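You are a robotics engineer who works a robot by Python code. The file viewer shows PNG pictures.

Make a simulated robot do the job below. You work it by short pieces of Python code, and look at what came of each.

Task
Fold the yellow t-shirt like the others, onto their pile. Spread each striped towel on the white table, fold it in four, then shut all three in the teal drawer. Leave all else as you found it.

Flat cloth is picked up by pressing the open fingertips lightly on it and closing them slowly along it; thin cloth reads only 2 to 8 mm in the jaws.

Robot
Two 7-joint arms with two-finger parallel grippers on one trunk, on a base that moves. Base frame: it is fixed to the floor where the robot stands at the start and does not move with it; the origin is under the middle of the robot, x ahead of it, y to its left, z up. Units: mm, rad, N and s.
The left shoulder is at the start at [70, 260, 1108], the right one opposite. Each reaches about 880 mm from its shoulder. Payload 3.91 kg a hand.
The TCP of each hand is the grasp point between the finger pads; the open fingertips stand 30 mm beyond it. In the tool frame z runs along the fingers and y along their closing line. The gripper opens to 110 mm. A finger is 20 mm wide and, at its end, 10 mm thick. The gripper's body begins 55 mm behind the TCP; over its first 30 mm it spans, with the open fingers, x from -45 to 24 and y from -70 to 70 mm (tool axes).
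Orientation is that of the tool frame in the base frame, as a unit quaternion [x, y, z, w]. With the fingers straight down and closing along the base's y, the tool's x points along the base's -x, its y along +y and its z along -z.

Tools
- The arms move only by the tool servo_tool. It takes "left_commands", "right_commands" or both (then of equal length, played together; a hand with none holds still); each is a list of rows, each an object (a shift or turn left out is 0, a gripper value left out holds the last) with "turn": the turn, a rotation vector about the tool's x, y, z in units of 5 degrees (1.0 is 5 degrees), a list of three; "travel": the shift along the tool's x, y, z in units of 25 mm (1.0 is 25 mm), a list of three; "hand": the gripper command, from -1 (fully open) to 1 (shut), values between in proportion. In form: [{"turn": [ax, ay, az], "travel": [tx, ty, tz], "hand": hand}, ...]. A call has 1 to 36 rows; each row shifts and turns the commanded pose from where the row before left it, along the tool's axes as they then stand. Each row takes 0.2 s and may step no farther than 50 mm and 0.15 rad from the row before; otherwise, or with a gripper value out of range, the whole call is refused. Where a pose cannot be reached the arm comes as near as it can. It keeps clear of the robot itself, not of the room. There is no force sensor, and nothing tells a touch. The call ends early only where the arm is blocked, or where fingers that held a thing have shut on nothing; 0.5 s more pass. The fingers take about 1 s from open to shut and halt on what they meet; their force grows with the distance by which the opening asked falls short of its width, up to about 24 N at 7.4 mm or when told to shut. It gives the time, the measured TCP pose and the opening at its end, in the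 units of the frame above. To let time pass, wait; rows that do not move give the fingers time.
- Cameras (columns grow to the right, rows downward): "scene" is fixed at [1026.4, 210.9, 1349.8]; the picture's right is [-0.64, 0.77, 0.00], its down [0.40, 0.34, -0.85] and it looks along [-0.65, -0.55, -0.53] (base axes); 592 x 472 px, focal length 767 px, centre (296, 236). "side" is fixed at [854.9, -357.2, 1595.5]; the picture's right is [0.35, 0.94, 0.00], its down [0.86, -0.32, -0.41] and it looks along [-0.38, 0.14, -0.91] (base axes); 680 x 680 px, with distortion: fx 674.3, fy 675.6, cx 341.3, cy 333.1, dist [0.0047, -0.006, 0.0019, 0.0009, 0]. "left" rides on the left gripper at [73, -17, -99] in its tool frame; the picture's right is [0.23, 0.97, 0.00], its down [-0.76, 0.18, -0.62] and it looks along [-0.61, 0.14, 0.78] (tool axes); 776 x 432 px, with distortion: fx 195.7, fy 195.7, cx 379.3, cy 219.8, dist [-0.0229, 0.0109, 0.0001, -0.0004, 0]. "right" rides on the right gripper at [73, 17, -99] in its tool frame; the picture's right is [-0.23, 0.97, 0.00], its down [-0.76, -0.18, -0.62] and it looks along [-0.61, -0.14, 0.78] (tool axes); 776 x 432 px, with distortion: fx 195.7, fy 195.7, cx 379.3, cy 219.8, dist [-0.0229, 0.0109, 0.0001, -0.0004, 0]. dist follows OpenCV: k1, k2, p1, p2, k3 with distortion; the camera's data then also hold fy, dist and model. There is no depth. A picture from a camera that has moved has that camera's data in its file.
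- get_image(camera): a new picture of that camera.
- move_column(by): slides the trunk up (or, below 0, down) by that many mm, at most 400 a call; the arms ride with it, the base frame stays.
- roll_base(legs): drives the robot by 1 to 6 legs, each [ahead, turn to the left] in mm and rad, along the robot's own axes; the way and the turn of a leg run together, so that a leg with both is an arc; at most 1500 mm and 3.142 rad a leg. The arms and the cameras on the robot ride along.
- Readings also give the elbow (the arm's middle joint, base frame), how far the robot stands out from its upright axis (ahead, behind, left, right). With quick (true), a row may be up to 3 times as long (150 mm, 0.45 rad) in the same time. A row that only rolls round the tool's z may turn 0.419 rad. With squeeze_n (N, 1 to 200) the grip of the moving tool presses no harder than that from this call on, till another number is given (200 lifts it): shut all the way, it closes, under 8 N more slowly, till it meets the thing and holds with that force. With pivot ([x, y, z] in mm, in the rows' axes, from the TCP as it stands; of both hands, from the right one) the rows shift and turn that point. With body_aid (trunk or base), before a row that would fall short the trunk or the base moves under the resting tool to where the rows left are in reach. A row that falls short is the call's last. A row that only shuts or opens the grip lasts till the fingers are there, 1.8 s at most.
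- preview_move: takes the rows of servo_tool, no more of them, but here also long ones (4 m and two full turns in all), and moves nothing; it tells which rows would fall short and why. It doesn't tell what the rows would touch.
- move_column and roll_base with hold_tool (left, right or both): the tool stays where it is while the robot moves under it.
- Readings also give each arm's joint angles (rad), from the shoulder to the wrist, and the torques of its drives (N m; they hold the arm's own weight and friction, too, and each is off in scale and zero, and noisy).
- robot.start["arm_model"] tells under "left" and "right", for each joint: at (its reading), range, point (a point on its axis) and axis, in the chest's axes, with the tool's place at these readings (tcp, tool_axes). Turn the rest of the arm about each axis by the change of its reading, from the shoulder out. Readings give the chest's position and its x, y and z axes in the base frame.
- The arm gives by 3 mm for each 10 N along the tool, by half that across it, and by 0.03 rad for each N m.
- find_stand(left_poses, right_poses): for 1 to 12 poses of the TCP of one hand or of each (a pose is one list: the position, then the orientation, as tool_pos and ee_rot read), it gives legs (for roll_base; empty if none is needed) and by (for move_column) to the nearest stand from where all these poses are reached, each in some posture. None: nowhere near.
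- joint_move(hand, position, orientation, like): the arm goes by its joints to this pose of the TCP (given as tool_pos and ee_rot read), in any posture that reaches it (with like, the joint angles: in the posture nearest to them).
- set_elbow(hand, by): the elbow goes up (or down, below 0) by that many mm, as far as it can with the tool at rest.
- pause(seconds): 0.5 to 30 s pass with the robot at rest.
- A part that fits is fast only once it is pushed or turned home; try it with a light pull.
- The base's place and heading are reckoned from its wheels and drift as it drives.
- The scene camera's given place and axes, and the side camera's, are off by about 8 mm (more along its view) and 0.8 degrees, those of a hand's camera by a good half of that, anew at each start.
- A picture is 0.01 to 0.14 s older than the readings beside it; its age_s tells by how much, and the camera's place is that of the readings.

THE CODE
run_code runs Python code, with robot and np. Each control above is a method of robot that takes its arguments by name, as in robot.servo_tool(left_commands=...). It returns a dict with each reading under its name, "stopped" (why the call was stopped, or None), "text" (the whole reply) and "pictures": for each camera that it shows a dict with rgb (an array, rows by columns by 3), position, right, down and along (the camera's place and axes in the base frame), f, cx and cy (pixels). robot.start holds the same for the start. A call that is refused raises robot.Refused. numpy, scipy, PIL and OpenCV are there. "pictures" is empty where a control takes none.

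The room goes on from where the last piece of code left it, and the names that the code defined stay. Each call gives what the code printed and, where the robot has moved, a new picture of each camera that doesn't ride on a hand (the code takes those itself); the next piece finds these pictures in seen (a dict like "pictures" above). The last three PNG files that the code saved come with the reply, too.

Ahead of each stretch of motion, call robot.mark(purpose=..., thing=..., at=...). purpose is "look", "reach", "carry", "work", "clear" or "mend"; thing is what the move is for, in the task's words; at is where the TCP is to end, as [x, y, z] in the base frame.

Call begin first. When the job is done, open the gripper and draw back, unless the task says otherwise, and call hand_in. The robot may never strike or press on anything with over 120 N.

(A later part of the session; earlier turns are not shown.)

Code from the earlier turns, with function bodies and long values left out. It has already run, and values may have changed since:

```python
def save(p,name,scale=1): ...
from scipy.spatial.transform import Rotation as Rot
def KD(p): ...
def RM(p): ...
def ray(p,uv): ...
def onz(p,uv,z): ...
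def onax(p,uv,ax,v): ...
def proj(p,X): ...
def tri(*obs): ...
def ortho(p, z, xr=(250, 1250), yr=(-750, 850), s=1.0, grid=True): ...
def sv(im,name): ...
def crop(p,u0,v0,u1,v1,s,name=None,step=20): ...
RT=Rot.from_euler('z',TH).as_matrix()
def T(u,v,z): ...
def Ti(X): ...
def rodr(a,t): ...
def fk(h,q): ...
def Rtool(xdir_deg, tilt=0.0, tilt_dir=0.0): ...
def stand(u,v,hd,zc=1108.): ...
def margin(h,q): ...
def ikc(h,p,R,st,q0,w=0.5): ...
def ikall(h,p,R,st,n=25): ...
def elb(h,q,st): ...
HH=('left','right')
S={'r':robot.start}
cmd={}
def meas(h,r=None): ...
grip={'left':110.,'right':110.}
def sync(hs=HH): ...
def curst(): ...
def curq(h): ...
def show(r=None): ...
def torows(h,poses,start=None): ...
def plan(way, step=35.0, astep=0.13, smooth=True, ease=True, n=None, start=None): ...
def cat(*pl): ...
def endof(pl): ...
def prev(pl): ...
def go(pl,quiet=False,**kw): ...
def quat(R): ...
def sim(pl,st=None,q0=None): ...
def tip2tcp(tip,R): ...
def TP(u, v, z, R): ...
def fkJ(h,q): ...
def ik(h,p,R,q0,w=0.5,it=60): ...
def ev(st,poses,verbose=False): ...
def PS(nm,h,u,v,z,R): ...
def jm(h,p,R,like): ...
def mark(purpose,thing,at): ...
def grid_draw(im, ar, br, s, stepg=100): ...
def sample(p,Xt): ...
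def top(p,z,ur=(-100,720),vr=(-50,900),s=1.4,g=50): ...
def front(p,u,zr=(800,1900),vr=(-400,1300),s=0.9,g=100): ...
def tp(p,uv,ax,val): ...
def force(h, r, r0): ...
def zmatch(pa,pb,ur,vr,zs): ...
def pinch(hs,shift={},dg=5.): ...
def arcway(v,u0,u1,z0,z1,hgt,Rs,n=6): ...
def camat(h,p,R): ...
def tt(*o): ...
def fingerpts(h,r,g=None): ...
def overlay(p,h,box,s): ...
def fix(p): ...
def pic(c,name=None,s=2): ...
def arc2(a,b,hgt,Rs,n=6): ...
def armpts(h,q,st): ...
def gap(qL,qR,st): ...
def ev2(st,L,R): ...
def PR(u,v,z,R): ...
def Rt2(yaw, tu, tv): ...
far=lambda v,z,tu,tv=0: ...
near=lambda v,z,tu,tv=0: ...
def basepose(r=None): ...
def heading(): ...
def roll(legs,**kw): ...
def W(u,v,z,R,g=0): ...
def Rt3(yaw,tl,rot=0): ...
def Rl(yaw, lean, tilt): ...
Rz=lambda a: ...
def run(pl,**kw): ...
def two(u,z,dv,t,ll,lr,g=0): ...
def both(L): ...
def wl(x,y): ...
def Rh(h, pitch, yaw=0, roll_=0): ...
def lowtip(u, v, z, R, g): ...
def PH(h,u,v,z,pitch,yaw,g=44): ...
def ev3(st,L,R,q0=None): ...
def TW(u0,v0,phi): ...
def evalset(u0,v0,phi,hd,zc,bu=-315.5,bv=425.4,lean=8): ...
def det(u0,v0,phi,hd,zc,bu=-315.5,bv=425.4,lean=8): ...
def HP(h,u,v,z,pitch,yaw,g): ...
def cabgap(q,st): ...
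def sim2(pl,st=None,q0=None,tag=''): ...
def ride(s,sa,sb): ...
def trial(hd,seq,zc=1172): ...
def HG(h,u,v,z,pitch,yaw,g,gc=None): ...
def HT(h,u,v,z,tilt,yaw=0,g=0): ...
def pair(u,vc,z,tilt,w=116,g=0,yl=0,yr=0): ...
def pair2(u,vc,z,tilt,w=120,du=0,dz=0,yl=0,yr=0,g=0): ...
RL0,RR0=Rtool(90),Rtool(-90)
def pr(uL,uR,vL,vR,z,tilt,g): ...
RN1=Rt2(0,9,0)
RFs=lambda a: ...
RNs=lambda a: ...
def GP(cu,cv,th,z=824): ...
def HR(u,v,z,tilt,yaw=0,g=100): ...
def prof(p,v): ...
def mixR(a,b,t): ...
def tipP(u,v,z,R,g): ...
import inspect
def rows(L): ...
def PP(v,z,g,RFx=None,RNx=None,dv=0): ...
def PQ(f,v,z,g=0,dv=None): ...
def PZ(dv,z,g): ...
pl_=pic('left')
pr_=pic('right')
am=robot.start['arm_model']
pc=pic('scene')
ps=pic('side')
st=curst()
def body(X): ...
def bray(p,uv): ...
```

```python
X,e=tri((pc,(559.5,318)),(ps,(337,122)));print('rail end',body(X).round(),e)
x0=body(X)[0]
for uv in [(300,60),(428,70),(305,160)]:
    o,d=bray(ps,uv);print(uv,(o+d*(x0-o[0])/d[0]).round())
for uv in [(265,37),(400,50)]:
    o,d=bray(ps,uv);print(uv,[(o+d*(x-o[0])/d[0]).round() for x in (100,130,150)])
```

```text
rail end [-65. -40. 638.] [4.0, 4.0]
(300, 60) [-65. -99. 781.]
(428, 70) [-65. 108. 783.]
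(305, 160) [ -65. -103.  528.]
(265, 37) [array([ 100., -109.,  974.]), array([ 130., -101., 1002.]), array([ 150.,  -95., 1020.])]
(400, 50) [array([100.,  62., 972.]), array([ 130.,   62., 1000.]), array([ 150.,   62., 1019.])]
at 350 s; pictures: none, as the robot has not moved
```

```python
def trunkgap(h,q,st):
    a=armpts(h,q,st)[3:]   # skip the points at the shoulder
    P=(np.array([T(*x[:3]) for x in a])-st[0])@st[1]
    def boxd(P,lo,hi): return np.linalg.norm(np.maximum(np.maximum(lo-P,P-hi),0),axis=1)
    d1=boxd(P,np.array([-200,-160,-173]),np.array([140,160,100]));d2=boxd(P,np.array([-230,-104,-1200]),np.array([-65,104,0]))
    return (np.minimum(d1,d2)-a[:,3]).min()
def sim3(pl,st=None,q0=None,tag=''):
    st=st or curst();n=len(next(iter(pl.values())));q={h:(np.array(q0[h]) if q0 else curq(h)) for h in HH}
    em={h:0 for h in HH};mm={h:np.ones(7)*9 for h in HH};cg=gg=tg=999;ub=999;jump=0
    for i in range(n):
        for h in pl:
            p,R,g=pl[h][i];qo=q[h];q[h],e=ikc(h,p,R,st,q[h]);em[h]=max(em[h],e);mm[h]=np.minimum(mm[h],margin(h,q[h]));tg=min(tg,trunkgap(h,q[h],st));ub=min(ub,elb(h,q[h],st)[0]);jump=max(jump,np.abs(q[h]-qo).max())
        cg=min(cg,cabgap(q['left'],st));gg=min(gg,gap(q['left'],q['right'],st))
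    print(tag,'cab %d gap %d trunk %d elbU %d jump %.2f |'%(cg,gg,tg,ub,jump),' | '.join('%s e%.0f m%.2f(j%d) %s elb%s'%(h[0],em[h],mm[h].min(),mm[h].argmin()+1,np.round(q[h],2).tolist(),elb(h,q[h],st).round().astype(int).tolist()) for h in pl))
    return q
def HB(u,v,z,tilt,yaw=0,g=45,back=0):  # TCP at the bar
    R=Rz(yaw)@Rtool(-90,tilt,0);return (T(u,v,z)-back*R[:,2],R,g)
cur={h:(cmd[h][0],cmd[h][1],grip[h]) for h in HH}
for (bu,bv,hd,zc) in [(-400,440,2,1173),(-440,445,2,1173),(-440,445,2,1250),(-400,453,-18,1173),(-440,467,-18,1173),(-440,467,-18,1250)]:
    st=stand(bu,bv,hd,zc);s0=ride(cur,curst(),st)
    for tilt in (45,65):
        a=plan({'right':[(T(-70,280,900),mixR(s0['right'][1],HB(0,0,0,tilt)[1],0.6),45),HB(-37,225,725,tilt,back=80),HB(-37,225,725,tilt),HB(-300,225,725,tilt)]},start=s0)
        sim3(a,st,None,tag=str((bu,bv,hd,zc,tilt)))
```

```text
(-400, 440, 2, 1173, 45) cab 179 gap 46 trunk 44 elbU -335 jump 2.79 | r e92 m0.02(j3) [-0.11, 0.7, -1.21, 2.49, -1.45, -1.99, 1.16] elb[-336, -39, 865]
(-400, 440, 2, 1173, 65) cab 179 gap 46 trunk 41 elbU -212 jump 1.04 | r e178 m0.02(j3) [0.76, 0.34, -2.55, 2.17, -0.74, -1.99, 1.64] elb[-85, 80, 894]
(-440, 445, 2, 1173, 45) cab 174 gap 44 trunk 60 elbU -374 jump 3.04 | r e63 m0.02(j3) [-0.05, 0.71, -1.21, 2.49, -1.45, -1.99, 1.16] elb[-358, -37, 867]
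(-440, 445, 2, 1173, 65) cab 174 gap 44 trunk 39 elbU -626 jump 1.81 | r e68 m0.02(j3) [-0.85, 0.51, -1.01, 2.13, 1.12, 0.13, -1.53] elb[-604, 19, 935]
(-440, 445, 2, 1250, 45) cab 174 gap 44 trunk 67 elbU -148 jump 2.05 | r e45 m0.02(j3) [0.68, 0.32, -2.55, 2.09, -0.64, -1.99, 1.58] elb[-149, 91, 951]
(-440, 445, 2, 1250, 65) cab 174 gap 44 trunk 44 elbU -629 jump 1.40 | r e20 m0.02(j3) [-0.8, 0.41, -0.89, 1.82, 1.02, 0.19, -1.33] elb[-598, 49, 987]
(-400, 453, -18, 1173, 45) cab 202 gap 34 trunk 43 elbU -393 jump 1.16 | r e64 m0.02(j2) [0.28, 0.64, -1.61, 2.49, -1.45, -1.99, 1.13] elb[-393, -35, 864]
(-400, 453, -18, 1173, 65) cab 202 gap 41 trunk 29 elbU -217 jump 1.62 | r e128 m0.02(j3) [0.92, 0.25, -2.55, 2.27, -0.98, -1.99, 1.61] elb[-170, 26, 929]
(-440, 467, -18, 1173, 45) cab 188 gap 40 trunk 76 elbU -650 jump 1.70 | r e13 m0.02(j3) [-0.49, 0.64, -1.15, 2.41, 1.06, -0.64, -1.81] elb[-651, 49, 884]
(-440, 467, -18, 1173, 65) cab 188 gap 33 trunk 61 elbU -194 jump 0.66 | r e135 m0.02(j2) [0.99, 0.24, -2.55, 2.27, -0.87, -1.99, 1.52] elb[-195, 36, 948]
(-440, 467, -18, 1250, 45) cab 188 gap 40 trunk 107 elbU -594 jump 1.10 | r e0 m0.22(j4) [-0.27, 0.69, -1.41, 2.11, 1.07, -0.56, -1.45] elb[-594, 14, 949]
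(-440, 467, -18, 1250, 65) cab 188 gap 40 trunk 95 elbU -615 jump 1.18 | r e0 m0.16(j4) [-0.35, 0.66, -1.36, 1.88, 1.07, -0.06, -1.32] elb[-616, 33, 949]
at 350 s; pictures: none, as the robot has not moved
```

```python
def HB(u,v,z,tilt,lean=0,g=45,back=0):  # TCP at the bar; lean about the closing axis
    R=Rtool(-90,tilt,0)@Rot.from_euler('y',lean,degrees=True).as_matrix();return (T(u,v,z)-back*R[:,2],R,g)
for (bu,bv,hd,zc) in [(-440,445,2,1173),(-480,450,2,1173),(-480,450,2,1240),(-440,467,-18,1173),(-440,467,-18,1240),(-440,475,-26,1173),(-440,475,-26,1240),(-400,460,-26,1240)]:
    st=stand(bu,bv,hd,zc);s0=ride(cur,curst(),st)
    for tilt,lean in ((32,0),(32,20),(32,-20)):
        a=plan({'right':[(T(-70,280,900),mixR(s0['right'][1],HB(0,0,0,tilt,lean)[1],0.6),45),HB(-37,250,740,tilt,lean,back=70),HB(-37,250,740,tilt,lean),HB(-265,250,740,tilt,lean)]},start=s0)
        sim3(a,st,None,tag=str((bu,bv,hd,zc,tilt,lean)))
```

```text
(-440, 445, 2, 1173, 32, 0) cab 174 gap 46 trunk 44 elbU -295 jump 1.80 | r e56 m0.02(j3) [0.18, 0.68, -1.51, 2.49, -0.97, -1.99, 0.91] elb[-296, -24, 865]
(-440, 445, 2, 1173, 32, 20) cab 174 gap 33 trunk 13 elbU -58 jump 0.32 | r e118 m0.02(j2) [1.31, -0.38, -2.55, 2.32, -1.45, -0.47, 2.98] elb[-41, 356, 1058]
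(-440, 445, 2, 1173, 32, -20) cab 174 gap 45 trunk 83 elbU -609 jump 1.15 | r e29 m0.02(j3) [-0.93, 0.49, -0.32, 2.49, 0.0, -0.82, -1.05] elb[-609, 8, 948]
(-480, 450, 2, 1173, 32, 0) cab 169 gap 44 trunk 47 elbU -126 jump 1.63 | r e56 m0.02(j3) [0.97, 0.4, -2.55, 2.49, -0.15, -1.96, 1.04] elb[-118, 72, 950]
(-480, 450, 2, 1173, 32, 20) cab 169 gap 44 trunk 17 elbU -77 jump 0.26 | r e97 m0.02(j2) [1.37, -0.38, -2.55, 2.33, -1.45, -0.47, 2.98] elb[-74, 361, 1079]
(-480, 450, 2, 1173, 32, -20) cab 169 gap 43 trunk 90 elbU -582 jump 0.90 | r e1 m0.02(j4) [-0.74, 0.64, -0.44, 2.49, 0.03, -0.92, -0.88] elb[-582, -30, 924]
(-480, 450, 2, 1240, 32, 0) cab 169 gap 43 trunk 101 elbU -238 jump 0.42 | r e0 m0.09(j4) [0.53, 0.63, -1.88, 2.29, -0.96, -1.82, 1.23] elb[-239, 1, 956]
(-480, 450, 2, 1240, 32, 20) cab 169 gap 44 trunk 78 elbU -74 jump 0.19 | r e104 m0.02(j3) [1.19, -0.21, -2.55, 2.1, -1.45, -0.64, 2.77] elb[-74, 301, 1080]
(-480, 450, 2, 1240, 32, -20) cab 169 gap 43 trunk 127 elbU -352 jump 0.27 | r e0 m0.14(j4) [0.19, 0.88, -1.92, 2.27, 1.07, -0.76, -0.85] elb[-353, -80, 980]
(-440, 467, -18, 1173, 32, 0) cab 188 gap 40 trunk 39 elbU -276 jump 1.89 | r e27 m0.02(j3) [0.84, 0.54, -2.13, 2.48, -0.48, -1.74, 0.67] elb[-277, -39, 936]
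(-440, 467, -18, 1173, 32, 20) cab 188 gap 33 trunk 21 elbU -118 jump 0.16 | r e96 m0.02(j2) [1.4, -0.38, -2.55, 2.32, -1.45, -0.7, 2.69] elb[-87, 244, 1089]
(-440, 467, -18, 1173, 32, -20) cab 188 gap 39 trunk 76 elbU -451 jump 0.43 | r e0 m0.05(j4) [0.42, 0.92, -1.84, 2.46, 0.53, -0.98, -0.72] elb[-451, -100, 938]
(-440, 467, -18, 1240, 32, 0) cab 188 gap 39 trunk 90 elbU -257 jump 0.33 | r e0 m0.25(j4) [0.82, 0.41, -2.17, 2.26, -0.96, -1.66, 1.22] elb[-257, -1, 984]
(-440, 467, -18, 1240, 32, 20) cab 188 gap 39 trunk 77 elbU -117 jump 0.22 | r e94 m0.02(j3) [1.15, -0.2, -2.55, 2.04, -1.45, -0.92, 2.38] elb[-117, 187, 1066]
(-440, 467, -18, 1240, 32, -20) cab 188 gap 39 trunk 126 elbU -401 jump 0.27 | r e0 m0.28(j4) [0.59, 0.82, -2.15, 2.23, 0.65, -0.82, -0.59] elb[-401, -91, 999]
(-440, 475, -26, 1173, 32, 0) cab 203 gap 37 trunk 40 elbU -319 jump 1.82 | r e31 m0.02(j3) [0.94, 0.5, -2.16, 2.44, -0.38, -1.6, 0.51] elb[-320, -49, 955]
(-440, 475, -26, 1173, 32, 20) cab 203 gap 33 trunk 29 elbU -174 jump 0.17 | r e84 m0.02(j2) [1.4, -0.38, -2.55, 2.28, -1.45, -0.8, 2.53] elb[-121, 205, 1090]
(-440, 475, -26, 1173, 32, -20) cab 203 gap 36 trunk 77 elbU -446 jump 0.30 | r e0 m0.11(j4) [0.76, 0.84, -2.01, 2.41, 0.18, -0.96, -0.32] elb[-446, -104, 965]
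(-440, 475, -26, 1240, 32, 0) cab 203 gap 37 trunk 89 elbU -277 jump 1.20 | r e0 m0.25(j3) [0.93, 0.28, -2.23, 2.22, -1.12, -1.54, 1.39] elb[-269, 13, 1005]
(-440, 475, -26, 1240, 32, 20) cab 203 gap 38 trunk 69 elbU -172 jump 0.26 | r e78 m0.02(j3) [1.15, -0.22, -2.55, 2.01, -1.45, -1.01, 2.25] elb[-157, 160, 1067]
(-440, 475, -26, 1240, 32, -20) cab 203 gap 36 trunk 124 elbU -430 jump 0.23 | r e0 m0.32(j4) [0.74, 0.76, -2.16, 2.19, 0.36, -0.81, -0.38] elb[-431, -88, 1014]
(-400, 460, -26, 1240, 32, 0) cab 218 gap 41 trunk 82 elbU -274 jump 0.44 | r e0 m0.25(j4) [0.79, 0.35, -2.18, 2.26, -1.04, -1.67, 1.22] elb[-275, -6, 971]
(-400, 460, -26, 1240, 32, 20) cab 218 gap 33 trunk 53 elbU -132 jump 0.16 | r e104 m0.02(j2) [1.2, -0.38, -2.55, 2.08, -1.45, -0.8, 2.41] elb[-102, 200, 1090]
(-400, 460, -26, 1240, 32, -20) cab 218 gap 40 trunk 123 elbU -428 jump 0.27 | r e0 m0.28(j4) [0.59, 0.78, -2.16, 2.24, 0.56, -0.82, -0.63] elb[-429, -91, 992]
at 350 s; pictures: none, as the robot has not moved
```

```python
def PK(cu,cv,z,phi,g=0,tv=0,tu=0,s=82):
    d=np.array([np.cos(np.radians(phi)),np.sin(np.radians(phi))])
    return (W(cu+s*d[0],cv+s*d[1],z,Rz(phi)@Rt2(0,tu,tv),g),W(cu-s*d[0],cv-s*d[1],z,Rz(phi)@Rt2(0,tu+9,tv),g))
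def PG(cu,cv,z,g=0,tu=0,yaw=0,s=82):  # both cameras outward
    d=np.array([-np.sin(np.radians(yaw)),np.cos(np.radians(yaw))])
    return (W(cu+s*d[0],cv+s*d[1],z,Rz(yaw)@Rt2(90,tu,0),g),W(cu-s*d[0],cv-s*d[1],z,Rz(yaw)@Rt2(-90,tu,0),g))
def full(bu,bv,h1,h2,zc,lean=-25,tuR=6):
    print('=====',bu,bv,h1,h2,zc,lean)
    st=stand(bu,bv,h1,zc);s0=ride(cur,curst(),st)
    Lh=PG(24,692,930,46)[0]
    a=plan(both([((T(100,600,990),mixR(s0['left'][1],Lh[1],0.5),40),(T(-70,290,920),mixR(s0['right'][1],HB(0,0,0,32,lean)[1],0.6),45)),(Lh,HB(-37,250,735,32,lean,back=70)),(Lh,HB(-37,250,735,32,lean)),(Lh,HB(-282,250,735,32,lean)),(Lh,HB(-282,250,735,32,lean,back=70))]),start=s0)
    q=sim3(a,st,None,'open')
    b=plan(both([(Lh,W(-150,380,880,RR0,46)),PG(24,692,860,46),PG(24,692,820,46),PG(44,692,820),PG(50,692,960)]),start=endof(a))
    q=sim3(b,st,q,'green')
    st2=stand(bu,bv,h2,zc);s1=ride(endof(b),st,st2)
    c=plan(both([PG(-48,233,940),PG(-48,233,790),PG(-140,233,700),PG(-175,233,700,30),PG(-175,233,860,30)]),start=s1)
    q=sim3(c,st2,q,'lay')
    d=plan(both([PK(150,360,860,7,46),PK(150,360,820,7,46),PK(150,335,960,7),PK(-48,233,940,90),PK(-48,233,810,90),PK(-140,233,720,90),PK(-175,233,720,90,30),PK(-175,233,860,90,30)]),start=endof(c))
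    q=sim3(d,st2,q,'blue')
    e=plan(both([PK(170,175,860,0,46,tu=tuR),PK(170,175,820,0,46,tu=tuR),PK(170,150,960,0,tu=tuR),PK(-48,233,940,90),PK(-48,233,830,90),PK(-140,233,740,90),PK(-175,233,740,90,30),PK(-175,233,860,90,30)]),start=endof(d))
    q=sim3(e,st2,q,'red')
full(-420,445,8,-28,1230)
full(-400,440,8,-28,1240)
full(-440,445,8,-30,1200,lean=-30)
```

```text
===== -420 445 8 -28 1230 -25
open cab -55 gap 50 trunk 97 elbU -403 jump 0.59 | l e0 m0.23(j2) [1.93, 0.59, -2.18, 1.98, -1.09, 0.12, 1.18] elb[-103, 944, 1330] | r e41 m0.02(j3) [-0.62, 1.0, -1.47, 2.41, 1.07, -0.33, -1.14] elb[-404, -119, 1039]
green cab -55 gap 38 trunk -23 elbU -611 jump 1.55 | l e0 m0.36(j5) [1.99, 0.55, -2.18, 1.89, -1.11, 0.22, 1.13] elb[-102, 932, 1350] | r e104 m0.02(j1) [0.62, -0.38, -0.65, 1.49, 0.11, -1.99, -0.78] elb[-119, 385, 964]
lay cab 239 gap 29 trunk -27 elbU -489 jump 0.60 | l e0 m0.13(j7) [1.66, -0.22, -1.98, 2.21, -1.17, -0.18, 2.87] elb[31, 373, 1250] | r e138 m0.02(j2) [-0.08, 0.03, -0.38, 2.3, -0.0, -1.99, -1.67] elb[-483, 184, 850]
blue cab 239 gap -21 trunk -23 elbU -477 jump 3.05 | l e0 m0.13(j7) [1.66, -0.22, -1.98, 2.21, -1.17, -0.18, 2.87] elb[31, 373, 1250] | r e247 m0.02(j4) [1.19, -0.38, -2.55, 0.05, -1.45, 1.0, -2.98] elb[-133, 176, 1077]
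red cab 239 gap -96 trunk 45 elbU -153 jump 0.40 | l e36 m0.02(j3) [1.66, -0.22, -1.97, 2.21, -1.17, -0.18, 2.87] elb[31, 373, 1250] | r e247 m0.02(j4) [1.19, -0.38, -2.55, 0.05, -1.45, 1.0, -2.98] elb[-133, 176, 1077]
===== -400 440 8 -28 1240 -25
open cab -55 gap 50 trunk 97 elbU -399 jump 0.61 | l e0 m0.24(j2) [1.92, 0.63, -2.18, 2.05, -1.09, 0.07, 1.21] elb[-90, 951, 1332] | r e51 m0.02(j3) [-0.66, 0.95, -1.47, 2.35, 1.07, -0.28, -1.14] elb[-399, -116, 1045]
green cab -55 gap 39 trunk -44 elbU -621 jump 0.84 | l e0 m0.36(j5) [1.98, 0.6, -2.18, 1.96, -1.11, 0.17, 1.16] elb[-89, 940, 1354] | r e101 m0.02(j1) [0.58, -0.38, -0.71, 1.51, 0.16, -1.99, -0.76] elb[-110, 379, 966]
lay cab 239 gap 26 trunk -14 elbU -483 jump 0.62 | l e0 m0.06(j7) [1.62, -0.27, -1.98, 2.22, -1.2, -0.22, 2.94] elb[38, 355, 1244] | r e136 m0.02(j2) [-0.23, -0.38, 0.08, 2.38, -0.62, -1.99, -1.7] elb[-439, 323, 890]
blue cab 244 gap -32 trunk -33 elbU -430 jump 3.03 | l e0 m0.06(j7) [1.62, -0.27, -1.98, 2.22, -1.2, -0.22, 2.94] elb[38, 355, 1244] | r e258 m0.02(j4) [1.15, -0.38, -2.55, 0.05, -1.45, 0.98, -2.98] elb[-119, 174, 1075]
red cab 244 gap -102 trunk 41 elbU -139 jump 0.43 | l e20 m0.02(j2) [1.62, -0.27, -1.98, 2.22, -1.2, -0.22, 2.94] elb[38, 355, 1244] | r e258 m0.02(j4) [1.15, -0.38, -2.55, 0.05, -1.45, 0.98, -2.98] elb[-119, 174, 1075]
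===== -440 445 8 -30 1200 -30
open cab -51 gap 50 trunk 96 elbU -370 jump 0.43 | l e0 m0.23(j2) [2.0, 0.56, -2.19, 1.91, -1.1, 0.22, 1.15] elb[-124, 934, 1323] | r e34 m0.02(j3) [-0.42, 1.12, -1.69, 2.49, 1.08, -0.29, -1.06] elb[-370, -139, 1026]
green cab -53 gap 40 trunk -28 elbU -558 jump 1.13 | l e0 m0.35(j5) [2.05, 0.52, -2.19, 1.81, -1.12, 0.32, 1.09] elb[-122, 920, 1341] | r e129 m0.02(j1) [0.77, -0.38, -0.73, 1.36, 0.47, -1.99, -1.04] elb[-105, 391, 968]
lay cab 246 gap 31 trunk 7 elbU -494 jump 0.31 | l e0 m0.12(j7) [1.76, -0.15, -1.96, 2.27, -1.13, -0.11, 2.88] elb[25, 380, 1259] | r e141 m0.02(j2) [-0.06, -0.07, -0.31, 2.26, -0.14, -1.99, -1.66] elb[-488, 212, 822]
blue cab 246 gap -14 trunk -23 elbU -481 jump 3.09 | l e0 m0.12(j7) [1.76, -0.15, -1.96, 2.27, -1.13, -0.11, 2.88] elb[25, 380, 1259] | r e239 m0.02(j4) [1.26, -0.38, -2.55, 0.05, -1.45, 1.06, -2.98] elb[-153, 161, 1071]
red cab 246 gap -59 trunk 68 elbU -255 jump 1.28 | l e41 m0.02(j3) [1.76, -0.15, -1.96, 2.27, -1.13, -0.11, 2.88] elb[25, 380, 1259] | r e226 m0.02(j4) [1.76, 0.37, -2.04, 2.23, -0.99, -0.05, -1.89] elb[-255, -92, 1254]
at 350 s; pictures: none, as the robot has not moved
```

```python
def full2(bu,bv,hd,zc,lean=0,tuR=8,vh=260,D=245):
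    print('=====',bu,bv,hd,zc,lean)
    st=stand(bu,bv,hd,zc);s0=ride(cur,curst(),st)
    Lh=PK(150,360,900,7,46)[0]
    a=plan(both([(s0['left'],(T(-70,260,900),mixR(s0['right'][1],HB(0,0,0,32,lean)[1],0.6),45)),(Lh,HB(-37,vh,735,32,lean,back=70)),(Lh,HB(-37,vh,735,32,lean)),(Lh,HB(-37-D,vh,735,32,lean)),(Lh,HB(-37-D,vh,735,32,lean,back=50)),(Lh,W(-200,vh,860,Rt2(-60,20,0),46))]),start=s0)
    q=sim3(a,st,None,'open')
    d=plan(both([PK(150,360,860,7,46),PK(150,360,820,7,46),PK(150,335,960,7),PK(-48,233,940,90),PK(-48,233,790,90),PK(-140,233,700,90),PK(-175,233,700,90,30),PK(-175,233,860,90,30)]),start=endof(a))
    q=sim3(d,st,q,'blue')
    e=plan(both([PK(163,175,860,0,46,tu=tuR),PK(163,175,820,0,46,tu=tuR),PK(155,150,960,0,tu=tuR),PK(-48,233,940,90),PK(-48,233,810,90),PK(-140,233,720,90),PK(-175,233,720,90,30),PK(-175,233,860,90,30)]),start=endof(d))
    q=sim3(e,st,q,'red')
    Rw=W(24,290,880,Rz(90)@RN1,46)
    f=plan(both([(W(80,640,880,Rt2(90,0,0),100),Rw),(W(80,640,825,Rt2(90,0,0),100),Rw),(W(100,480,825,Rt2(90,0,0),100),Rw)]),start=endof(e))
    q=sim3(f,st,q,'slide')
    f=plan(both([PK(44,500,860,90,46),PK(44,500,820,90,46),PK(60,500,960,90)]),start=endof(f))
    q=sim3(f,st,q,'green')
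full2(-420,462,-24,1230)
full2(-440,467,-24,1215)
full2(-440,467,-30,1230)
full2(-410,457,-18,1230)
```

```text
===== -420 462 -24 1230 0
open cab 210 gap 41 trunk 6 elbU -466 jump 0.94 | l e0 m0.23(j2) [1.75, 0.19, -2.19, 1.18, -1.09, 0.38, 0.0] elb[110, 562, 1281] | r e45 m0.02(j3) [0.45, 0.42, -1.45, 2.49, 0.48, -1.99, -1.45] elb[-370, 16, 909]
blue cab 210 gap -27 trunk -21 elbU -384 jump 3.01 | l e0 m0.12(j2) [1.65, -0.28, -1.94, 2.09, -1.19, -0.13, 2.75] elb[21, 406, 1246] | r e260 m0.02(j4) [1.18, -0.32, -2.55, 0.05, -1.45, 1.0, -2.98] elb[-117, 189, 1071]
red cab 210 gap -103 trunk 41 elbU -143 jump 1.96 | l e38 m0.02(j2) [1.65, -0.28, -1.94, 2.09, -1.19, -0.13, 2.75] elb[21, 406, 1246] | r e263 m0.02(j4) [1.17, -0.38, -2.55, 0.05, -1.45, 0.95, -2.98] elb[-117, 214, 1073]
slide cab 71 gap 6 trunk 61 elbU -114 jump 0.19 | l e0 m0.09(j4) [1.64, 0.52, -2.11, 1.91, -1.07, -0.11, 1.77] elb[129, 682, 1236] | r e253 m0.02(j4) [1.36, -0.38, -1.28, 0.05, -1.45, -0.15, -2.98] elb[-88, 214, 1166]
green cab 115 gap 37 trunk 76 elbU -91 jump 1.43 | l e0 m0.15(j4) [2.08, 0.79, -2.21, 2.36, -1.14, 0.07, 1.9] elb[87, 795, 1352] | r e135 m0.02(j4) [1.81, -0.31, -1.85, 1.31, -1.12, 0.36, -1.87] elb[-90, 189, 1305]
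===== -440 467 -24 1215 0
open cab 205 gap 39 trunk 8 elbU -487 jump 1.12 | l e0 m0.23(j2) [1.76, 0.15, -2.21, 1.05, -1.11, 0.46, -0.08] elb[85, 552, 1268] | r e47 m0.02(j3) [0.91, 0.36, -1.97, 2.49, 1.03, -1.99, -1.44] elb[-268, -11, 983]
blue cab 205 gap -24 trunk -13 elbU -383 jump 3.03 | l e0 m0.16(j2) [1.7, -0.24, -1.93, 2.08, -1.16, -0.08, 2.7] elb[10, 423, 1251] | r e251 m0.02(j4) [1.22, -0.31, -2.55, 0.05, -1.45, 1.02, -2.98] elb[-131, 191, 1070]
red cab 205 gap -66 trunk 54 elbU -155 jump 3.01 | l e49 m0.02(j2) [1.7, -0.24, -1.93, 2.08, -1.16, -0.08, 2.7] elb[10, 423, 1251] | r e251 m0.02(j4) [1.22, -0.31, -2.55, 0.05, -1.45, 1.02, -2.98] elb[-131, 191, 1070]
slide cab 61 gap 23 trunk 68 elbU -128 jump 0.18 | l e0 m0.13(j4) [1.68, 0.51, -2.12, 1.85, -1.07, -0.04, 1.73] elb[109, 685, 1235] | r e242 m0.02(j4) [1.4, -0.38, -1.36, 0.05, -1.45, -0.05, -2.98] elb[-106, 219, 1162]
green cab 103 gap 37 trunk 75 elbU -117 jump 1.56 | l e0 m0.22(j4) [2.12, 0.78, -2.22, 2.29, -1.14, 0.13, 1.83] elb[63, 800, 1348] | r e154 m0.02(j4) [1.85, -0.34, -1.88, 1.21, -1.12, 0.44, -1.93] elb[-112, 204, 1300]
===== -440 467 -30 1230 0
open cab 224 gap 36 trunk 8 elbU -543 jump 0.87 | l e0 m0.23(j2) [1.76, 0.34, -2.19, 1.23, -1.1, 0.35, -0.0] elb[115, 563, 1282] | r e21 m0.02(j4) [1.03, 0.25, -2.11, 2.49, 1.19, -1.99, -1.51] elb[-275, -9, 1023]
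blue cab 224 gap -21 trunk -16 elbU -434 jump 3.06 | l e0 m0.21(j7) [1.67, -0.17, -1.98, 2.15, -1.15, -0.14, 2.79] elb[22, 393, 1254] | r e224 m0.02(j4) [1.22, -0.38, -2.55, 0.05, -1.45, 1.0, -2.98] elb[-158, 185, 1089]
red cab 224 gap -91 trunk 47 elbU -179 jump 0.37 | l e42 m0.02(j3) [1.67, -0.17, -1.98, 2.15, -1.15, -0.14, 2.79] elb[22, 393, 1254] | r e224 m0.02(j4) [1.22, -0.38, -2.55, 0.05, -1.45, 1.0, -2.98] elb[-158, 185, 1089]
slide cab 67 gap 30 trunk 65 elbU -156 jump 0.20 | l e0 m0.06(j4) [1.64, 0.66, -2.12, 1.94, -1.07, -0.12, 1.75] elb[130, 682, 1236] | r e216 m0.02(j4) [1.37, -0.38, -1.12, 0.05, -1.45, -0.26, -2.98] elb[-135, 183, 1175]
green cab 113 gap 43 trunk 68 elbU -144 jump 1.17 | l e0 m0.13(j4) [2.12, 0.94, -2.25, 2.38, -1.19, 0.06, 1.87] elb[85, 800, 1341] | r e147 m0.02(j4) [1.8, -0.38, -1.88, 1.2, -1.15, 0.48, -2.04] elb[-137, 186, 1299]
===== -410 457 -18 1230 0
open cab 198 gap 45 trunk 3 elbU -423 jump 0.95 | l e0 m0.23(j2) [1.73, 0.03, -2.19, 1.06, -1.09, 0.44, -0.05] elb[91, 554, 1274] | r e60 m0.02(j3) [0.04, 0.34, -0.97, 2.49, 0.0, -1.99, -1.39] elb[-424, 82, 866]
blue cab 198 gap -54 trunk -27 elbU -340 jump 2.80 | l e0 m0.04(j2) [1.63, -0.36, -1.92, 2.04, -1.21, -0.11, 2.68] elb[14, 424, 1241] | r e299 m0.02(j4) [1.14, -0.22, -2.55, 0.05, -1.45, 1.03, -2.98] elb[-88, 185, 1053]
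red cab 198 gap -62 trunk 56 elbU -113 jump 3.02 | l e87 m0.02(j2) [1.63, -0.36, -1.92, 2.04, -1.21, -0.11, 2.68] elb[14, 424, 1241] | r e289 m0.02(j4) [1.14, -0.22, -2.55, 0.05, -1.45, 1.03, -2.98] elb[-88, 185, 1053]
slide cab 69 gap 25 trunk 67 elbU -84 jump 0.14 | l e0 m0.10(j2) [1.63, 0.39, -2.1, 1.84, -1.07, -0.07, 1.73] elb[117, 683, 1236] | r e281 m0.02(j4) [1.36, -0.38, -1.88, 0.05, -1.45, 0.46, -2.98] elb[-58, 246, 1149]
green cab 112 gap 37 trunk 70 elbU -67 jump 1.45 | l e0 m0.21(j4) [2.05, 0.65, -2.18, 2.3, -1.1, 0.08, 1.87] elb[77, 794, 1359] | r e141 m0.02(j4) [1.82, -0.18, -1.85, 1.5, -1.1, 0.3, -1.73] elb[-54, 168, 1313]
at 350 s; pictures: none, as the robot has not moved
```

```python
def arc(u,v,hd,d,dh):
    a0=np.radians(hd);da=np.radians(dh)
    ch=d*np.sinc(da/2/np.pi)
    return u+ch*np.cos(a0+da/2),v+ch*np.sin(a0+da/2),hd+dh
def full3(bu,bv,hd,zc,vh=255,D=245,tb=8,fw=110):
    print('=====',round(bu),round(bv),hd,zc)
    st=stand(bu,bv,hd,zc);s0=ride(cur,curst(),st)
    Lh=PK(120,370,920,7,46,tu=tb)[0]
    a=plan(both([(s0['left'],(T(-110,260,890),mixR(s0['right'][1],HB(0,0,0,32)[1],0.6),45)),(Lh,HB(-37,vh,735,32,back=70)),(Lh,HB(-37,vh,735,32)),(Lh,HB(-37-D,vh,735,32)),(Lh,HB(-37-D,vh,735,32,back=35)),(Lh,W(-37-D,vh,815,Rt2(-80,15,0),46)),(Lh,W(-150,vh+30,870,Rt2(-45,15,0),46))]),start=s0)
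    q=sim3(a,st,None,'open')
    d=plan(both([PK(150,360,860,7,46,tu=tb),PK(150,360,820,7,46,tu=tb),PK(140,335,960,7,tu=tb),PK(-48,233,940,90),PK(-48,233,790,90),PK(-140,233,700,90),PK(-175,233,700,90,30),PK(-175,233,860,90,30)]),start=endof(a))
    q=sim3(d,st,q,'blue')
    Rw=W(-60,250,880,Rz(90)@RN1,46)
    f=plan(both([(W(80,640,880,Rt2(90,0,0),100),Rw),(W(80,640,825,Rt2(90,0,0),100),Rw),(W(100,400,825,Rt2(90,0,0),100),Rw)]),start=endof(d))
    q=sim3(f,st,q,'slide')
    f=plan(both([PK(44,450,860,90,46),PK(44,450,820,90,46),PK(60,450,960,90),PK(-48,233,940,90),PK(-48,233,810,90),PK(-140,233,720,90),PK(-175,233,720,90,30),PK(-175,233,900,90,30)]),start=endof(f))
    q=sim3(f,st,q,'green')
    st2=stand(*arc(bu,bv,hd,fw,0),zc);s1=ride(endof(f),st,st2)
    e=plan(both([PK(163,175,880,0,46,tu=tb),PK(163,175,820,0,46,tu=tb),PK(155,150,960,0,tu=tb)]),start=s1)
    q=sim3(e,st2,q,'red')
full3(*arc(-305,422,-18.3,-230,-8),1173)
full3(*arc(-305,422,-18.3,-230,-8),1220)
full3(*arc(-305,422,-18.3,-245,-3),1200,fw=150)
```

```text
===== -518 509 -26.3 1173
open cab 170 gap 26 trunk 38 elbU -288 jump 0.70 | l e0 m0.23(j2) [1.84, 0.08, -2.26, 0.88, -1.17, 0.48, -0.15] elb[-4, 552, 1253] | r e17 m0.02(j3) [1.93, 0.05, -2.08, 2.17, -0.97, -0.23, 0.8] elb[-243, 93, 1292]
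blue cab 170 gap 0 trunk 92 elbU -335 jump 0.24 | l e7 m0.02(j3) [1.83, -0.12, -1.95, 1.91, -1.1, 0.11, 2.46] elb[-47, 485, 1258] | r e0 m0.15(j2) [1.82, 0.5, -2.04, 1.97, -1.04, 0.16, -2.15] elb[-336, -45, 1244]
slide cab 39 gap 50 trunk 109 elbU -328 jump 0.14 | l e0 m0.31(j5) [1.73, 0.24, -2.14, 1.34, -1.08, 0.27, 1.58] elb[22, 605, 1217] | r e0 m0.43(j5) [1.82, 0.11, -2.01, 1.56, -1.03, 0.34, -2.12] elb[-244, 69, 1254]
green cab 130 gap 34 trunk 66 elbU -344 jump 0.25 | l e0 m0.26(j2) [1.93, -0.1, -1.91, 1.94, -1.09, 0.2, 2.48] elb[-53, 494, 1294] | r e13 m0.02(j2) [1.91, 0.5, -2.02, 2.0, -1.06, 0.24, -2.12] elb[-345, -43, 1275]
red cab 219 gap -15 trunk 79 elbU -240 jump 0.22 | l e32 m0.02(j2) [1.81, -0.38, -2.55, 0.46, -1.07, 0.88, -0.07] elb[-5, 371, 1231] | r e0 m0.40(j5) [1.97, 0.21, -1.96, 1.72, -1.07, 0.09, -0.51] elb[-180, -5, 1310]
===== -518 509 -26.3 1220
open cab 170 gap 29 trunk 41 elbU -487 jump 1.34 | l e0 m0.23(j2) [1.74, 0.08, -2.23, 0.85, -1.14, 0.41, -0.15] elb[1, 551, 1267] | r e47 m0.02(j5) [0.22, -0.02, -0.66, 2.13, 0.14, -1.99, -2.26] elb[-465, 222, 856]
blue cab 170 gap -25 trunk 1 elbU -438 jump 3.04 | l e7 m0.02(j3) [1.71, -0.13, -1.99, 1.85, -1.11, 0.02, 2.41] elb[-42, 479, 1260] | r e183 m0.02(j4) [1.31, -0.31, -2.55, 0.05, -1.45, 1.02, -2.98] elb[-209, 216, 1105]
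slide cab 45 gap 8 trunk 73 elbU -208 jump 0.14 | l e0 m0.33(j2) [1.62, 0.23, -2.12, 1.27, -1.07, 0.2, 1.53] elb[23, 601, 1223] | r e172 m0.02(j4) [1.42, -0.38, -2.29, 0.05, -1.45, 0.89, -2.98] elb[-197, 242, 1148]
green cab 137 gap 37 trunk 72 elbU -334 jump 0.93 | l e0 m0.26(j2) [1.81, -0.12, -1.96, 1.9, -1.1, 0.1, 2.45] elb[-46, 484, 1298] | r e98 m0.02(j4) [1.79, 0.5, -2.03, 1.96, -1.05, 0.14, -2.16] elb[-335, -46, 1283]
red cab 219 gap -15 trunk 80 elbU -230 jump 0.22 | l e37 m0.02(j2) [1.73, -0.38, -2.55, 0.44, -1.04, 0.82, -0.06] elb[-2, 370, 1249] | r e0 m0.40(j5) [1.86, 0.21, -1.95, 1.71, -1.07, -0.01, -0.53] elb[-169, -11, 1318]
===== -535 505 -21.3 1200
open cab 159 gap 34 trunk 19 elbU -516 jump 1.65 | l e1 m0.02(j3) [1.69, -0.18, -2.55, 0.43, -1.08, 0.8, -0.26] elb[-63, 508, 1217] | r e61 m0.02(j4) [0.14, -0.15, -0.38, 2.17, -0.2, -1.99, -2.17] elb[-466, 273, 835]
blue cab 159 gap -41 trunk -4 elbU -440 jump 3.04 | l e44 m0.02(j3) [1.75, -0.17, -1.96, 1.77, -1.13, 0.09, 2.3] elb[-71, 503, 1254] | r e188 m0.02(j4) [1.34, -0.24, -2.55, 0.05, -1.45, 1.06, -2.98] elb[-202, 210, 1092]
slide cab 51 gap 11 trunk 77 elbU -200 jump 0.16 | l e0 m0.29(j2) [1.64, 0.08, -2.16, 1.07, -1.08, 0.33, 1.42] elb[-20, 589, 1211] | r e183 m0.02(j4) [1.44, -0.38, -2.55, 0.05, -1.45, 1.13, -2.98] elb[-192, 261, 1130]
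green cab 139 gap 36 trunk 77 elbU -332 jump 0.91 | l e0 m0.21(j2) [1.85, -0.16, -1.93, 1.81, -1.11, 0.18, 2.33] elb[-76, 508, 1291] | r e88 m0.02(j4) [1.85, 0.58, -2.04, 2.01, -1.06, 0.16, -2.11] elb[-332, -52, 1278]
red cab 214 gap -15 trunk 76 elbU -188 jump 0.20 | l e35 m0.02(j2) [1.88, -0.38, -2.55, 0.74, -0.8, 0.8, 0.19] elb[20, 399, 1282] | r e0 m0.40(j5) [1.96, 0.33, -1.99, 1.93, -1.07, -0.03, -0.36] elb[-139, -31, 1328]
at 350 s; pictures: none, as the robot has not moved
```

```python
def full4(bu,bv,hd,zc,vh=255,D=245,tb=6,fw=130,dh=-10,tr=4):
    print('=====',round(bu),round(bv),hd,zc)
    st=stand(bu,bv,hd,zc);s0=ride(cur,curst(),st)
    Lh=PK(110,400,920,7,46,tu=tb)[0]
    a=plan(both([(Lh,W(-85,vh,800,RR0,110)),(Lh,W(-85,vh,712,RR0,110)),(Lh,W(-85-D,vh,712,RR0,110)),(Lh,W(-80-D,vh,755,Rt2(-90,-7,0),90)),(Lh,W(-55-D,vh,815,Rt2(-80,-10,0),60)),(Lh,W(-150,vh+30,870,Rt2(-45,0,0),46))]),start=s0)
    q=sim3(a,st,None,'open')
    d=plan(both([PK(150,360,860,7,46,tu=tb),PK(150,360,820,7,46,tu=tb),PK(140,335,960,7,tu=tb)]),start=endof(a))
    q=sim3(d,st,q,'blue')
    d=plan(both([PK(50,280,960,48),PK(-48,233,940,90),PK(-48,233,790,90),PK(-140,233,700,90),PK(-175,233,700,90,30),PK(-175,233,860,90,30)]),start=endof(d))
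    q=sim3(d,st,q,' lay')
    Rw=W(-60,250,880,Rz(90)@RN1,46)
    f=plan(both([(W(80,640,880,Rt2(90,0,0),100),Rw),(W(80,640,825,Rt2(90,0,0),100),Rw),(W(100,370,825,Rt2(90,0,0),100),W(-40,180,880,Rz(90)@RN1,46))]),start=endof(d))
    q=sim3(f,st,q,'slide')
    f=plan(both([PK(44,420,860,90,46),PK(44,420,820,90,46),PK(60,420,960,90),PK(-48,233,940,90),PK(-48,233,810,90),PK(-140,233,720,90),PK(-175,233,720,90,30),PK(-175,233,900,90,30)]),start=endof(f))
    q=sim3(f,st,q,'green')
    S2=arc(bu,bv,hd,fw,dh);print('near',np.round(S2))
    st2=stand(*S2,zc);s1=ride(endof(f),st,st2)
    e=plan(both([PK(60,150,900,45,46),PK(163,175,880,0,46,tu=tr)]),start=s1)
    q=sim3(e,st2,q,'to red')
    e=plan(both([PK(163,175,820,0,46,tu=tr),PK(155,150,960,0,tu=tr)]),start=endof(e))
    q=sim3(e,st2,q,'red')
    s2=ride(endof(e),st2,st);print([Ti(x[0]).round() for x in s2.values()])
    e=plan(both([PK(-48,233,940,90),PK(-48,233,830,90),PK(-140,233,740,90),PK(-175,233,740,90,30),PK(-175,233,860,90,30)]),start=s2)
    q=sim3(e,st,q,' lay')
full4(*arc(-305,422,-18.3,-230,-8),1173)
full4(*arc(-305,422,-18.3,-215,-14),1173,fw=130,dh=-4)
full4(*arc(-305,422,-18.3,-200,-18),1173,fw=100,dh=0)
```

```text
===== -518 509 -26.3 1173
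open cab 170 gap 47 trunk 97 elbU -254 jump 0.21 | l e0 m0.26(j2) [1.87, 0.18, -2.24, 1.05, -1.15, 0.45, -0.1] elb[7, 590, 1267] | r e0 m0.18(j4) [1.9, 0.03, -2.05, 1.95, -1.02, 0.14, 0.63] elb[-238, 98, 1282]
blue cab 170 gap -13 trunk 86 elbU -232 jump 0.17 | l e18 m0.02(j3) [1.75, -0.17, -2.55, 0.33, -1.27, 0.94, -0.39] elb[-45, 475, 1215] | r e0 m0.10(j2) [1.91, -0.19, -1.93, 1.19, -1.11, 0.27, -0.7] elb[-213, 182, 1284]
 lay cab 170 gap -1 trunk 92 elbU -335 jump 0.24 | l e10 m0.02(j3) [1.83, -0.12, -1.95, 1.91, -1.1, 0.11, 2.46] elb[-47, 485, 1258] | r e0 m0.24(j2) [1.82, 0.5, -2.04, 1.97, -1.04, 0.16, -2.15] elb[-336, -45, 1244]
slide cab 38 gap 50 trunk 109 elbU -328 jump 0.16 | l e0 m0.31(j5) [1.72, 0.16, -2.15, 1.23, -1.08, 0.32, 1.57] elb[12, 575, 1212] | r e0 m0.43(j5) [1.83, 0.17, -2.09, 1.41, -1.02, 0.43, -2.31] elb[-255, 49, 1254]
green cab 159 gap 37 trunk 70 elbU -344 jump 0.19 | l e0 m0.26(j2) [1.93, -0.1, -1.91, 1.94, -1.09, 0.2, 2.49] elb[-53, 494, 1294] | r e0 m0.02(j2) [1.91, 0.5, -2.02, 2.0, -1.06, 0.24, -2.12] elb[-345, -43, 1275]
near [-407.  442.  -36.]
to red cab 271 gap 32 trunk 103 elbU -323 jump 0.20 | l e0 m0.31(j3) [1.77, 0.04, -2.25, 0.89, -1.14, 0.5, -0.04] elb[102, 382, 1229] | r e0 m0.28(j2) [1.77, -0.12, -1.91, 1.41, -1.11, 0.07, -0.64] elb[-164, 35, 1235]
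red cab 271 gap 30 trunk 101 elbU -189 jump 0.11 | l e0 m0.22(j3) [1.88, -0.07, -2.34, 0.75, -1.22, 0.72, -0.1] elb[68, 355, 1268] | r e0 m0.26(j2) [1.96, -0.06, -1.93, 1.48, -1.08, 0.24, -0.61] elb[-190, 25, 1306]
[array([165., 333., 991.]), array([ -1., 304., 991.])]
 lay cab 170 gap 7 trunk 103 elbU -334 jump 0.28 | l e0 m0.26(j2) [1.83, -0.12, -1.95, 1.91, -1.1, 0.11, 2.46] elb[-47, 485, 1258] | r e0 m0.37(j2) [1.83, 0.49, -2.07, 1.97, -1.01, 0.16, -2.15] elb[-335, -43, 1249]
===== -499 514 -32.3 1173
open cab 185 gap 47 trunk 96 elbU -280 jump 0.21 | l e0 m0.28(j2) [1.94, 0.37, -2.23, 1.33, -1.14, 0.34, 0.06] elb[52, 610, 1284] | r e0 m0.20(j4) [1.9, -0.05, -2.02, 1.92, -1.03, 0.15, 0.59] elb[-249, 102, 1281]
blue cab 185 gap 36 trunk 78 elbU -243 jump 0.22 | l e0 m0.24(j5) [1.9, 0.12, -2.31, 0.85, -1.22, 0.6, -0.15] elb[20, 520, 1276] | r e1 m0.02(j2) [1.9, -0.29, -1.89, 1.13, -1.13, 0.28, -0.76] elb[-220, 191, 1279]
 lay cab 185 gap 32 trunk 82 elbU -345 jump 0.22 | l e0 m0.25(j5) [1.84, -0.06, -1.96, 2.02, -1.09, 0.07, 2.61] elb[-20, 457, 1262] | r e0 m0.15(j2) [1.81, 0.4, -2.03, 1.92, -1.03, 0.18, -2.2] elb[-345, -34, 1246]
slide cab 40 gap 50 trunk 116 elbU -338 jump 0.14 | l e0 m0.22(j4) [1.75, 0.32, -2.14, 1.46, -1.08, 0.22, 1.71] elb[58, 582, 1221] | r e0 m0.41(j2) [1.82, 0.06, -2.08, 1.35, -1.02, 0.46, -2.35] elb[-262, 63, 1252]
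green cab 160 gap 37 trunk 67 elbU -353 jump 0.24 | l e0 m0.31(j2) [1.94, -0.04, -1.92, 2.05, -1.08, 0.16, 2.64] elb[-25, 468, 1299] | r e34 m0.02(j2) [1.9, 0.41, -2.01, 1.95, -1.05, 0.26, -2.17] elb[-354, -31, 1277]
near [-392.  440.  -36.]
to red cab 273 gap 35 trunk 107 elbU -279 jump 0.25 | l e0 m0.33(j3) [1.79, 0.07, -2.24, 1.0, -1.12, 0.46, 0.04] elb[121, 388, 1238] | r e0 m0.30(j2) [1.78, -0.1, -1.91, 1.49, -1.1, 0.05, -0.59] elb[-153, 25, 1240]
red cab 273 gap 35 trunk 104 elbU -181 jump 0.11 | l e0 m0.27(j3) [1.92, -0.04, -2.3, 0.88, -1.2, 0.66, -0.01] elb[89, 365, 1281] | r e0 m0.29(j2) [1.97, -0.03, -1.92, 1.56, -1.08, 0.22, -0.57] elb[-181, 16, 1311]
[array([146., 268., 991.]), array([-22., 256., 991.])]
 lay cab 185 gap 3 trunk 106 elbU -344 jump 0.25 | l e0 m0.29(j5) [1.84, -0.06, -1.96, 2.02, -1.09, 0.07, 2.61] elb[-20, 457, 1262] | r e0 m0.39(j2) [1.83, 0.39, -2.06, 1.92, -1.0, 0.19, -2.19] elb[-344, -31, 1252]
===== -482 513 -36.3 1173
open cab 200 gap 45 trunk 91 elbU -294 jump 0.19 | l e0 m0.29(j2) [1.98, 0.5, -2.24, 1.52, -1.15, 0.28, 0.16] elb[83, 620, 1292] | r e0 m0.21(j4) [1.88, -0.1, -1.99, 1.92, -1.05, 0.15, 0.57] elb[-252, 102, 1277]
blue cab 200 gap 36 trunk 72 elbU -245 jump 0.28 | l e0 m0.27(j5) [1.97, 0.29, -2.28, 1.14, -1.19, 0.48, 0.01] elb[59, 543, 1298] | r e27 m0.02(j2) [1.9, -0.35, -1.86, 1.13, -1.13, 0.27, -0.77] elb[-221, 193, 1278]
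 lay cab 200 gap 32 trunk 75 elbU -348 jump 0.22 | l e0 m0.27(j7) [1.84, -0.03, -1.96, 2.11, -1.1, 0.04, 2.73] elb[0, 432, 1262] | r e0 m0.09(j2) [1.81, 0.34, -2.02, 1.91, -1.03, 0.19, -2.22] elb[-348, -30, 1246]
slide cab 47 gap 50 trunk 112 elbU -341 jump 0.15 | l e0 m0.10(j4) [1.77, 0.43, -2.14, 1.62, -1.08, 0.15, 1.81] elb[91, 583, 1226] | r e0 m0.35(j2) [1.82, -0.0, -2.06, 1.34, -1.03, 0.47, -2.37] elb[-264, 67, 1251]
green cab 164 gap 37 trunk 70 elbU -357 jump 0.16 | l e0 m0.24(j7) [1.94, -0.01, -1.91, 2.14, -1.09, 0.13, 2.76] elb[-4, 443, 1298] | r e52 m0.02(j2) [1.9, 0.34, -2.0, 1.94, -1.04, 0.27, -2.18] elb[-357, -27, 1278]
near [-401.  454.  -36.]
to red cab 259 gap 30 trunk 108 elbU -274 jump 0.25 | l e0 m0.30(j3) [1.76, 0.0, -2.26, 0.83, -1.15, 0.53, -0.05] elb[98, 381, 1225] | r e0 m0.31(j2) [1.77, -0.09, -1.91, 1.44, -1.1, 0.07, -0.65] elb[-164, 36, 1237]
red cab 259 gap 27 trunk 104 elbU -190 jump 0.11 | l e0 m0.18(j3) [1.87, -0.13, -2.39, 0.67, -1.22, 0.77, -0.11] elb[61, 352, 1260] | r e0 m0.29(j2) [1.96, -0.03, -1.94, 1.5, -1.08, 0.23, -0.62] elb[-190, 27, 1307]
[array([154., 209., 991.]), array([-14., 209., 991.])]
 lay cab 200 gap 0 trunk 107 elbU -347 jump 0.29 | l e0 m0.26(j3) [1.84, -0.03, -1.96, 2.11, -1.1, 0.04, 2.73] elb[0, 432, 1262] | r e0 m0.39(j2) [1.83, 0.33, -2.05, 1.91, -0.99, 0.2, -2.21] elb[-347, -27, 1253]
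at 350 s; pictures: none, as the robot has not moved
```

```python
mark('reach','teal drawer handle',TP(-85,255,712,RR0))
r=roll([[-222,np.radians(-12)]]);show()
Lh=PK(100,420,925,7,46,tu=3)[0]
a=plan(both([((cmd['left'][0]+RT@np.array([110,140,25]),mixR(cmd['left'][1],Lh[1],0.6),42),W(-140,250,875,mixR(cmd['right'][1],RR0,0.5),75)),(Lh,W(-92,252,800,RR0,110))]))
sim3(a,tag='to handle')
run(a)
pr_=pic('right');pl_=pic('left')
save(pr_,'a.png',1.8)
```

```text
left T [ -7.7 209.8 924.8] err [0. 0. 0.] rot 0.0 open 35.9 q [1.85, -0.17, -2.12, 1.17, -1.11, 0.49, 0.09] elb [ -47.  442. 1260.] tq [21.63, 1.34, 5.48, -2.92, -0.1, -0.07, -0.16]
right T [-172.2  248.6  926.3] err [0. 0. 0.] rot 0.0 open 35.6 q [1.96, 0.1, -2.0, 2.18, -1.07, -0.05, 0.16] elb [-268.   61. 1303.] tq [19.36, 1.13, 6.12, -1.52, -0.07, -0.25, 0.05]
t 351.9 base [-503.2  513.2] -29.6 chest z 1173.3
to handle cab 182 gap 48 trunk 101 elbU -266 jump 0.11 | l e0 m0.27(j2) [1.95, 0.37, -2.24, 1.33, -1.13, 0.41, 0.02] elb[42, 626, 1289] | r e0 m0.35(j4) [1.71, -0.03, -2.08, 1.62, -1.05, 0.11, 1.12] elb[-226, 93, 1209]
preview 12 rows: every row is in reach
left T [179.7 429.6 956.5] err [-0.1 -0.2  1. ] rot 0.3 open 46.0 q [1.94, 0.37, -2.22, 1.32, -1.16, 0.4, 0.0] elb [  43.  627. 1287.] tq [21.64, -3.89, 5.59, -3.62, 0.02, -0.24, -0.22]
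right T [-92.6 252.5 830. ] err [-0.6  0.5  0. ] rot 0.2 open 109.9 q [1.66, -0.01, -2.02, 1.61, -1.12, 0.08, 1.09] elb [-228.   88. 1195.] tq [22.8, -0.38, 6.76, -0.28, -0.11, -0.3, 0.13]
t 354.8 base [-503.2  513.1] -29.6 chest z 1174.1
at 355 s; pictures: scene, side, a.png
```

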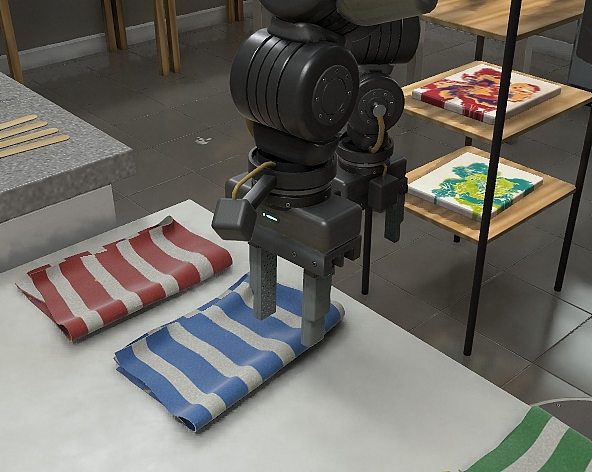

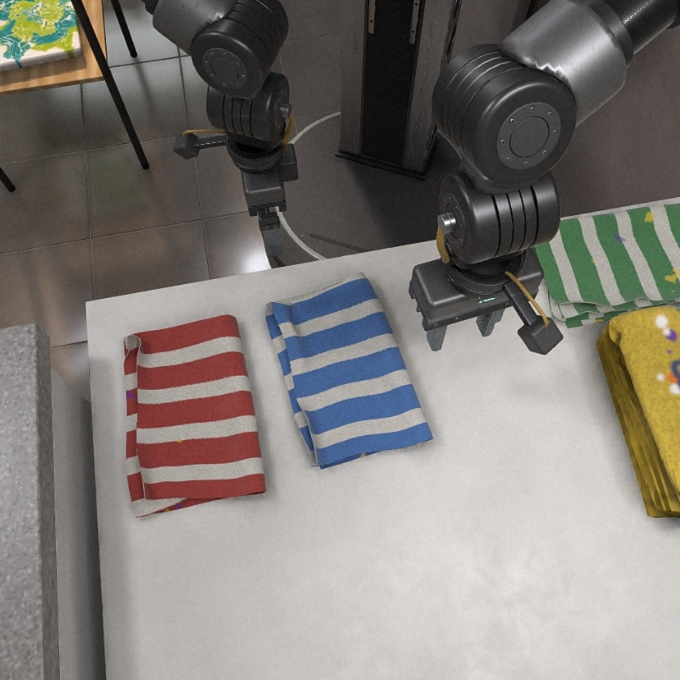

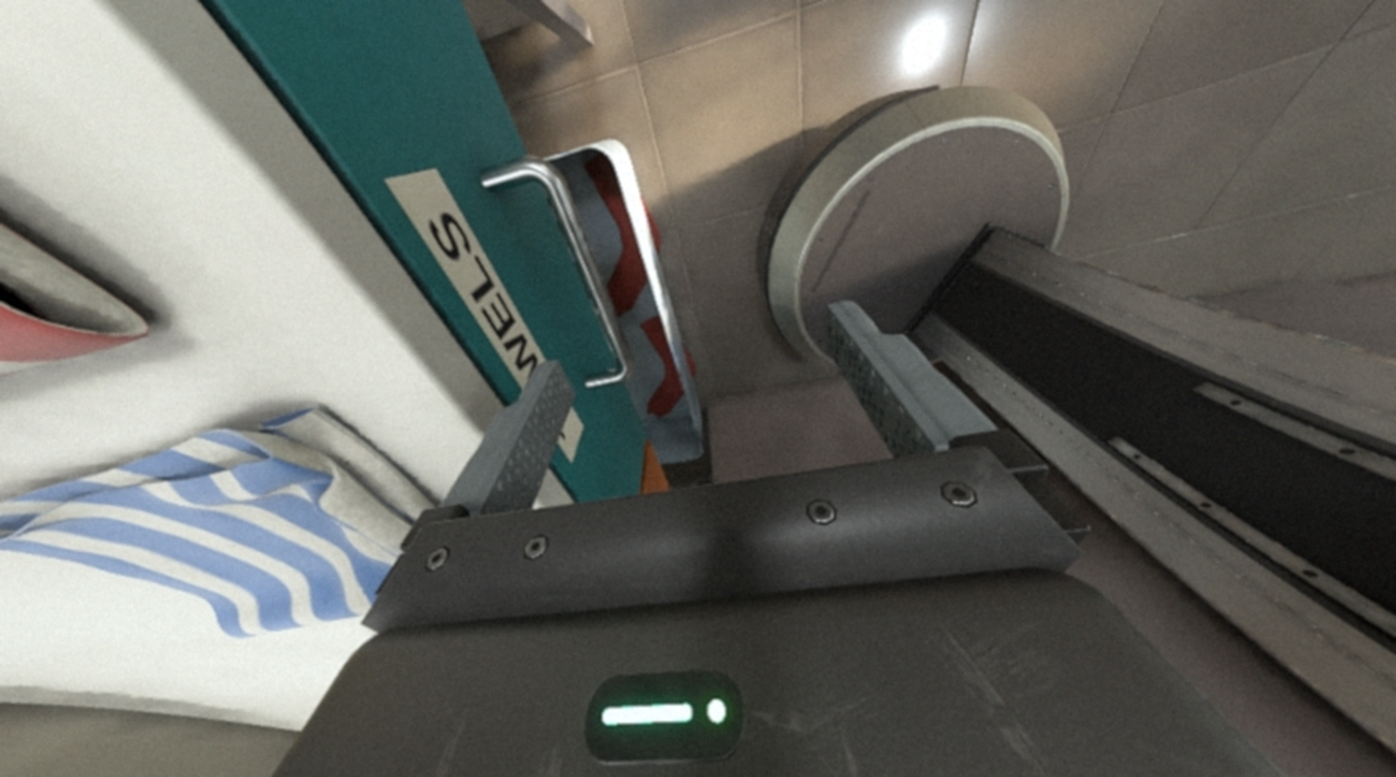

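```python
print(Ti(pr_['position']).round(1))
crop(pr_,130,50,400,290,4,'a.png')
for nm,uv in [('table top edge',(75,0)),('table top edge',(140,83)),('table top edge',(265,233))]:
    print(nm,tp(pr_,uv,2,820).round(1))
sv(front(pr_,0,(600,860),(0,480),2.5,25),'b.png')
sv(top(pr_,725,(-120,40),(130,350),5,10),'c.png')
```

```text
[-107.4  177.   926.5]
table top edge [ -5.4 136.9 820. ]
table top edge [ -2.2 159.2 820. ]
table top edge [ -3.4 252.4 820. ]
at 355 s; pictures: a.png, b.png, c.png
```

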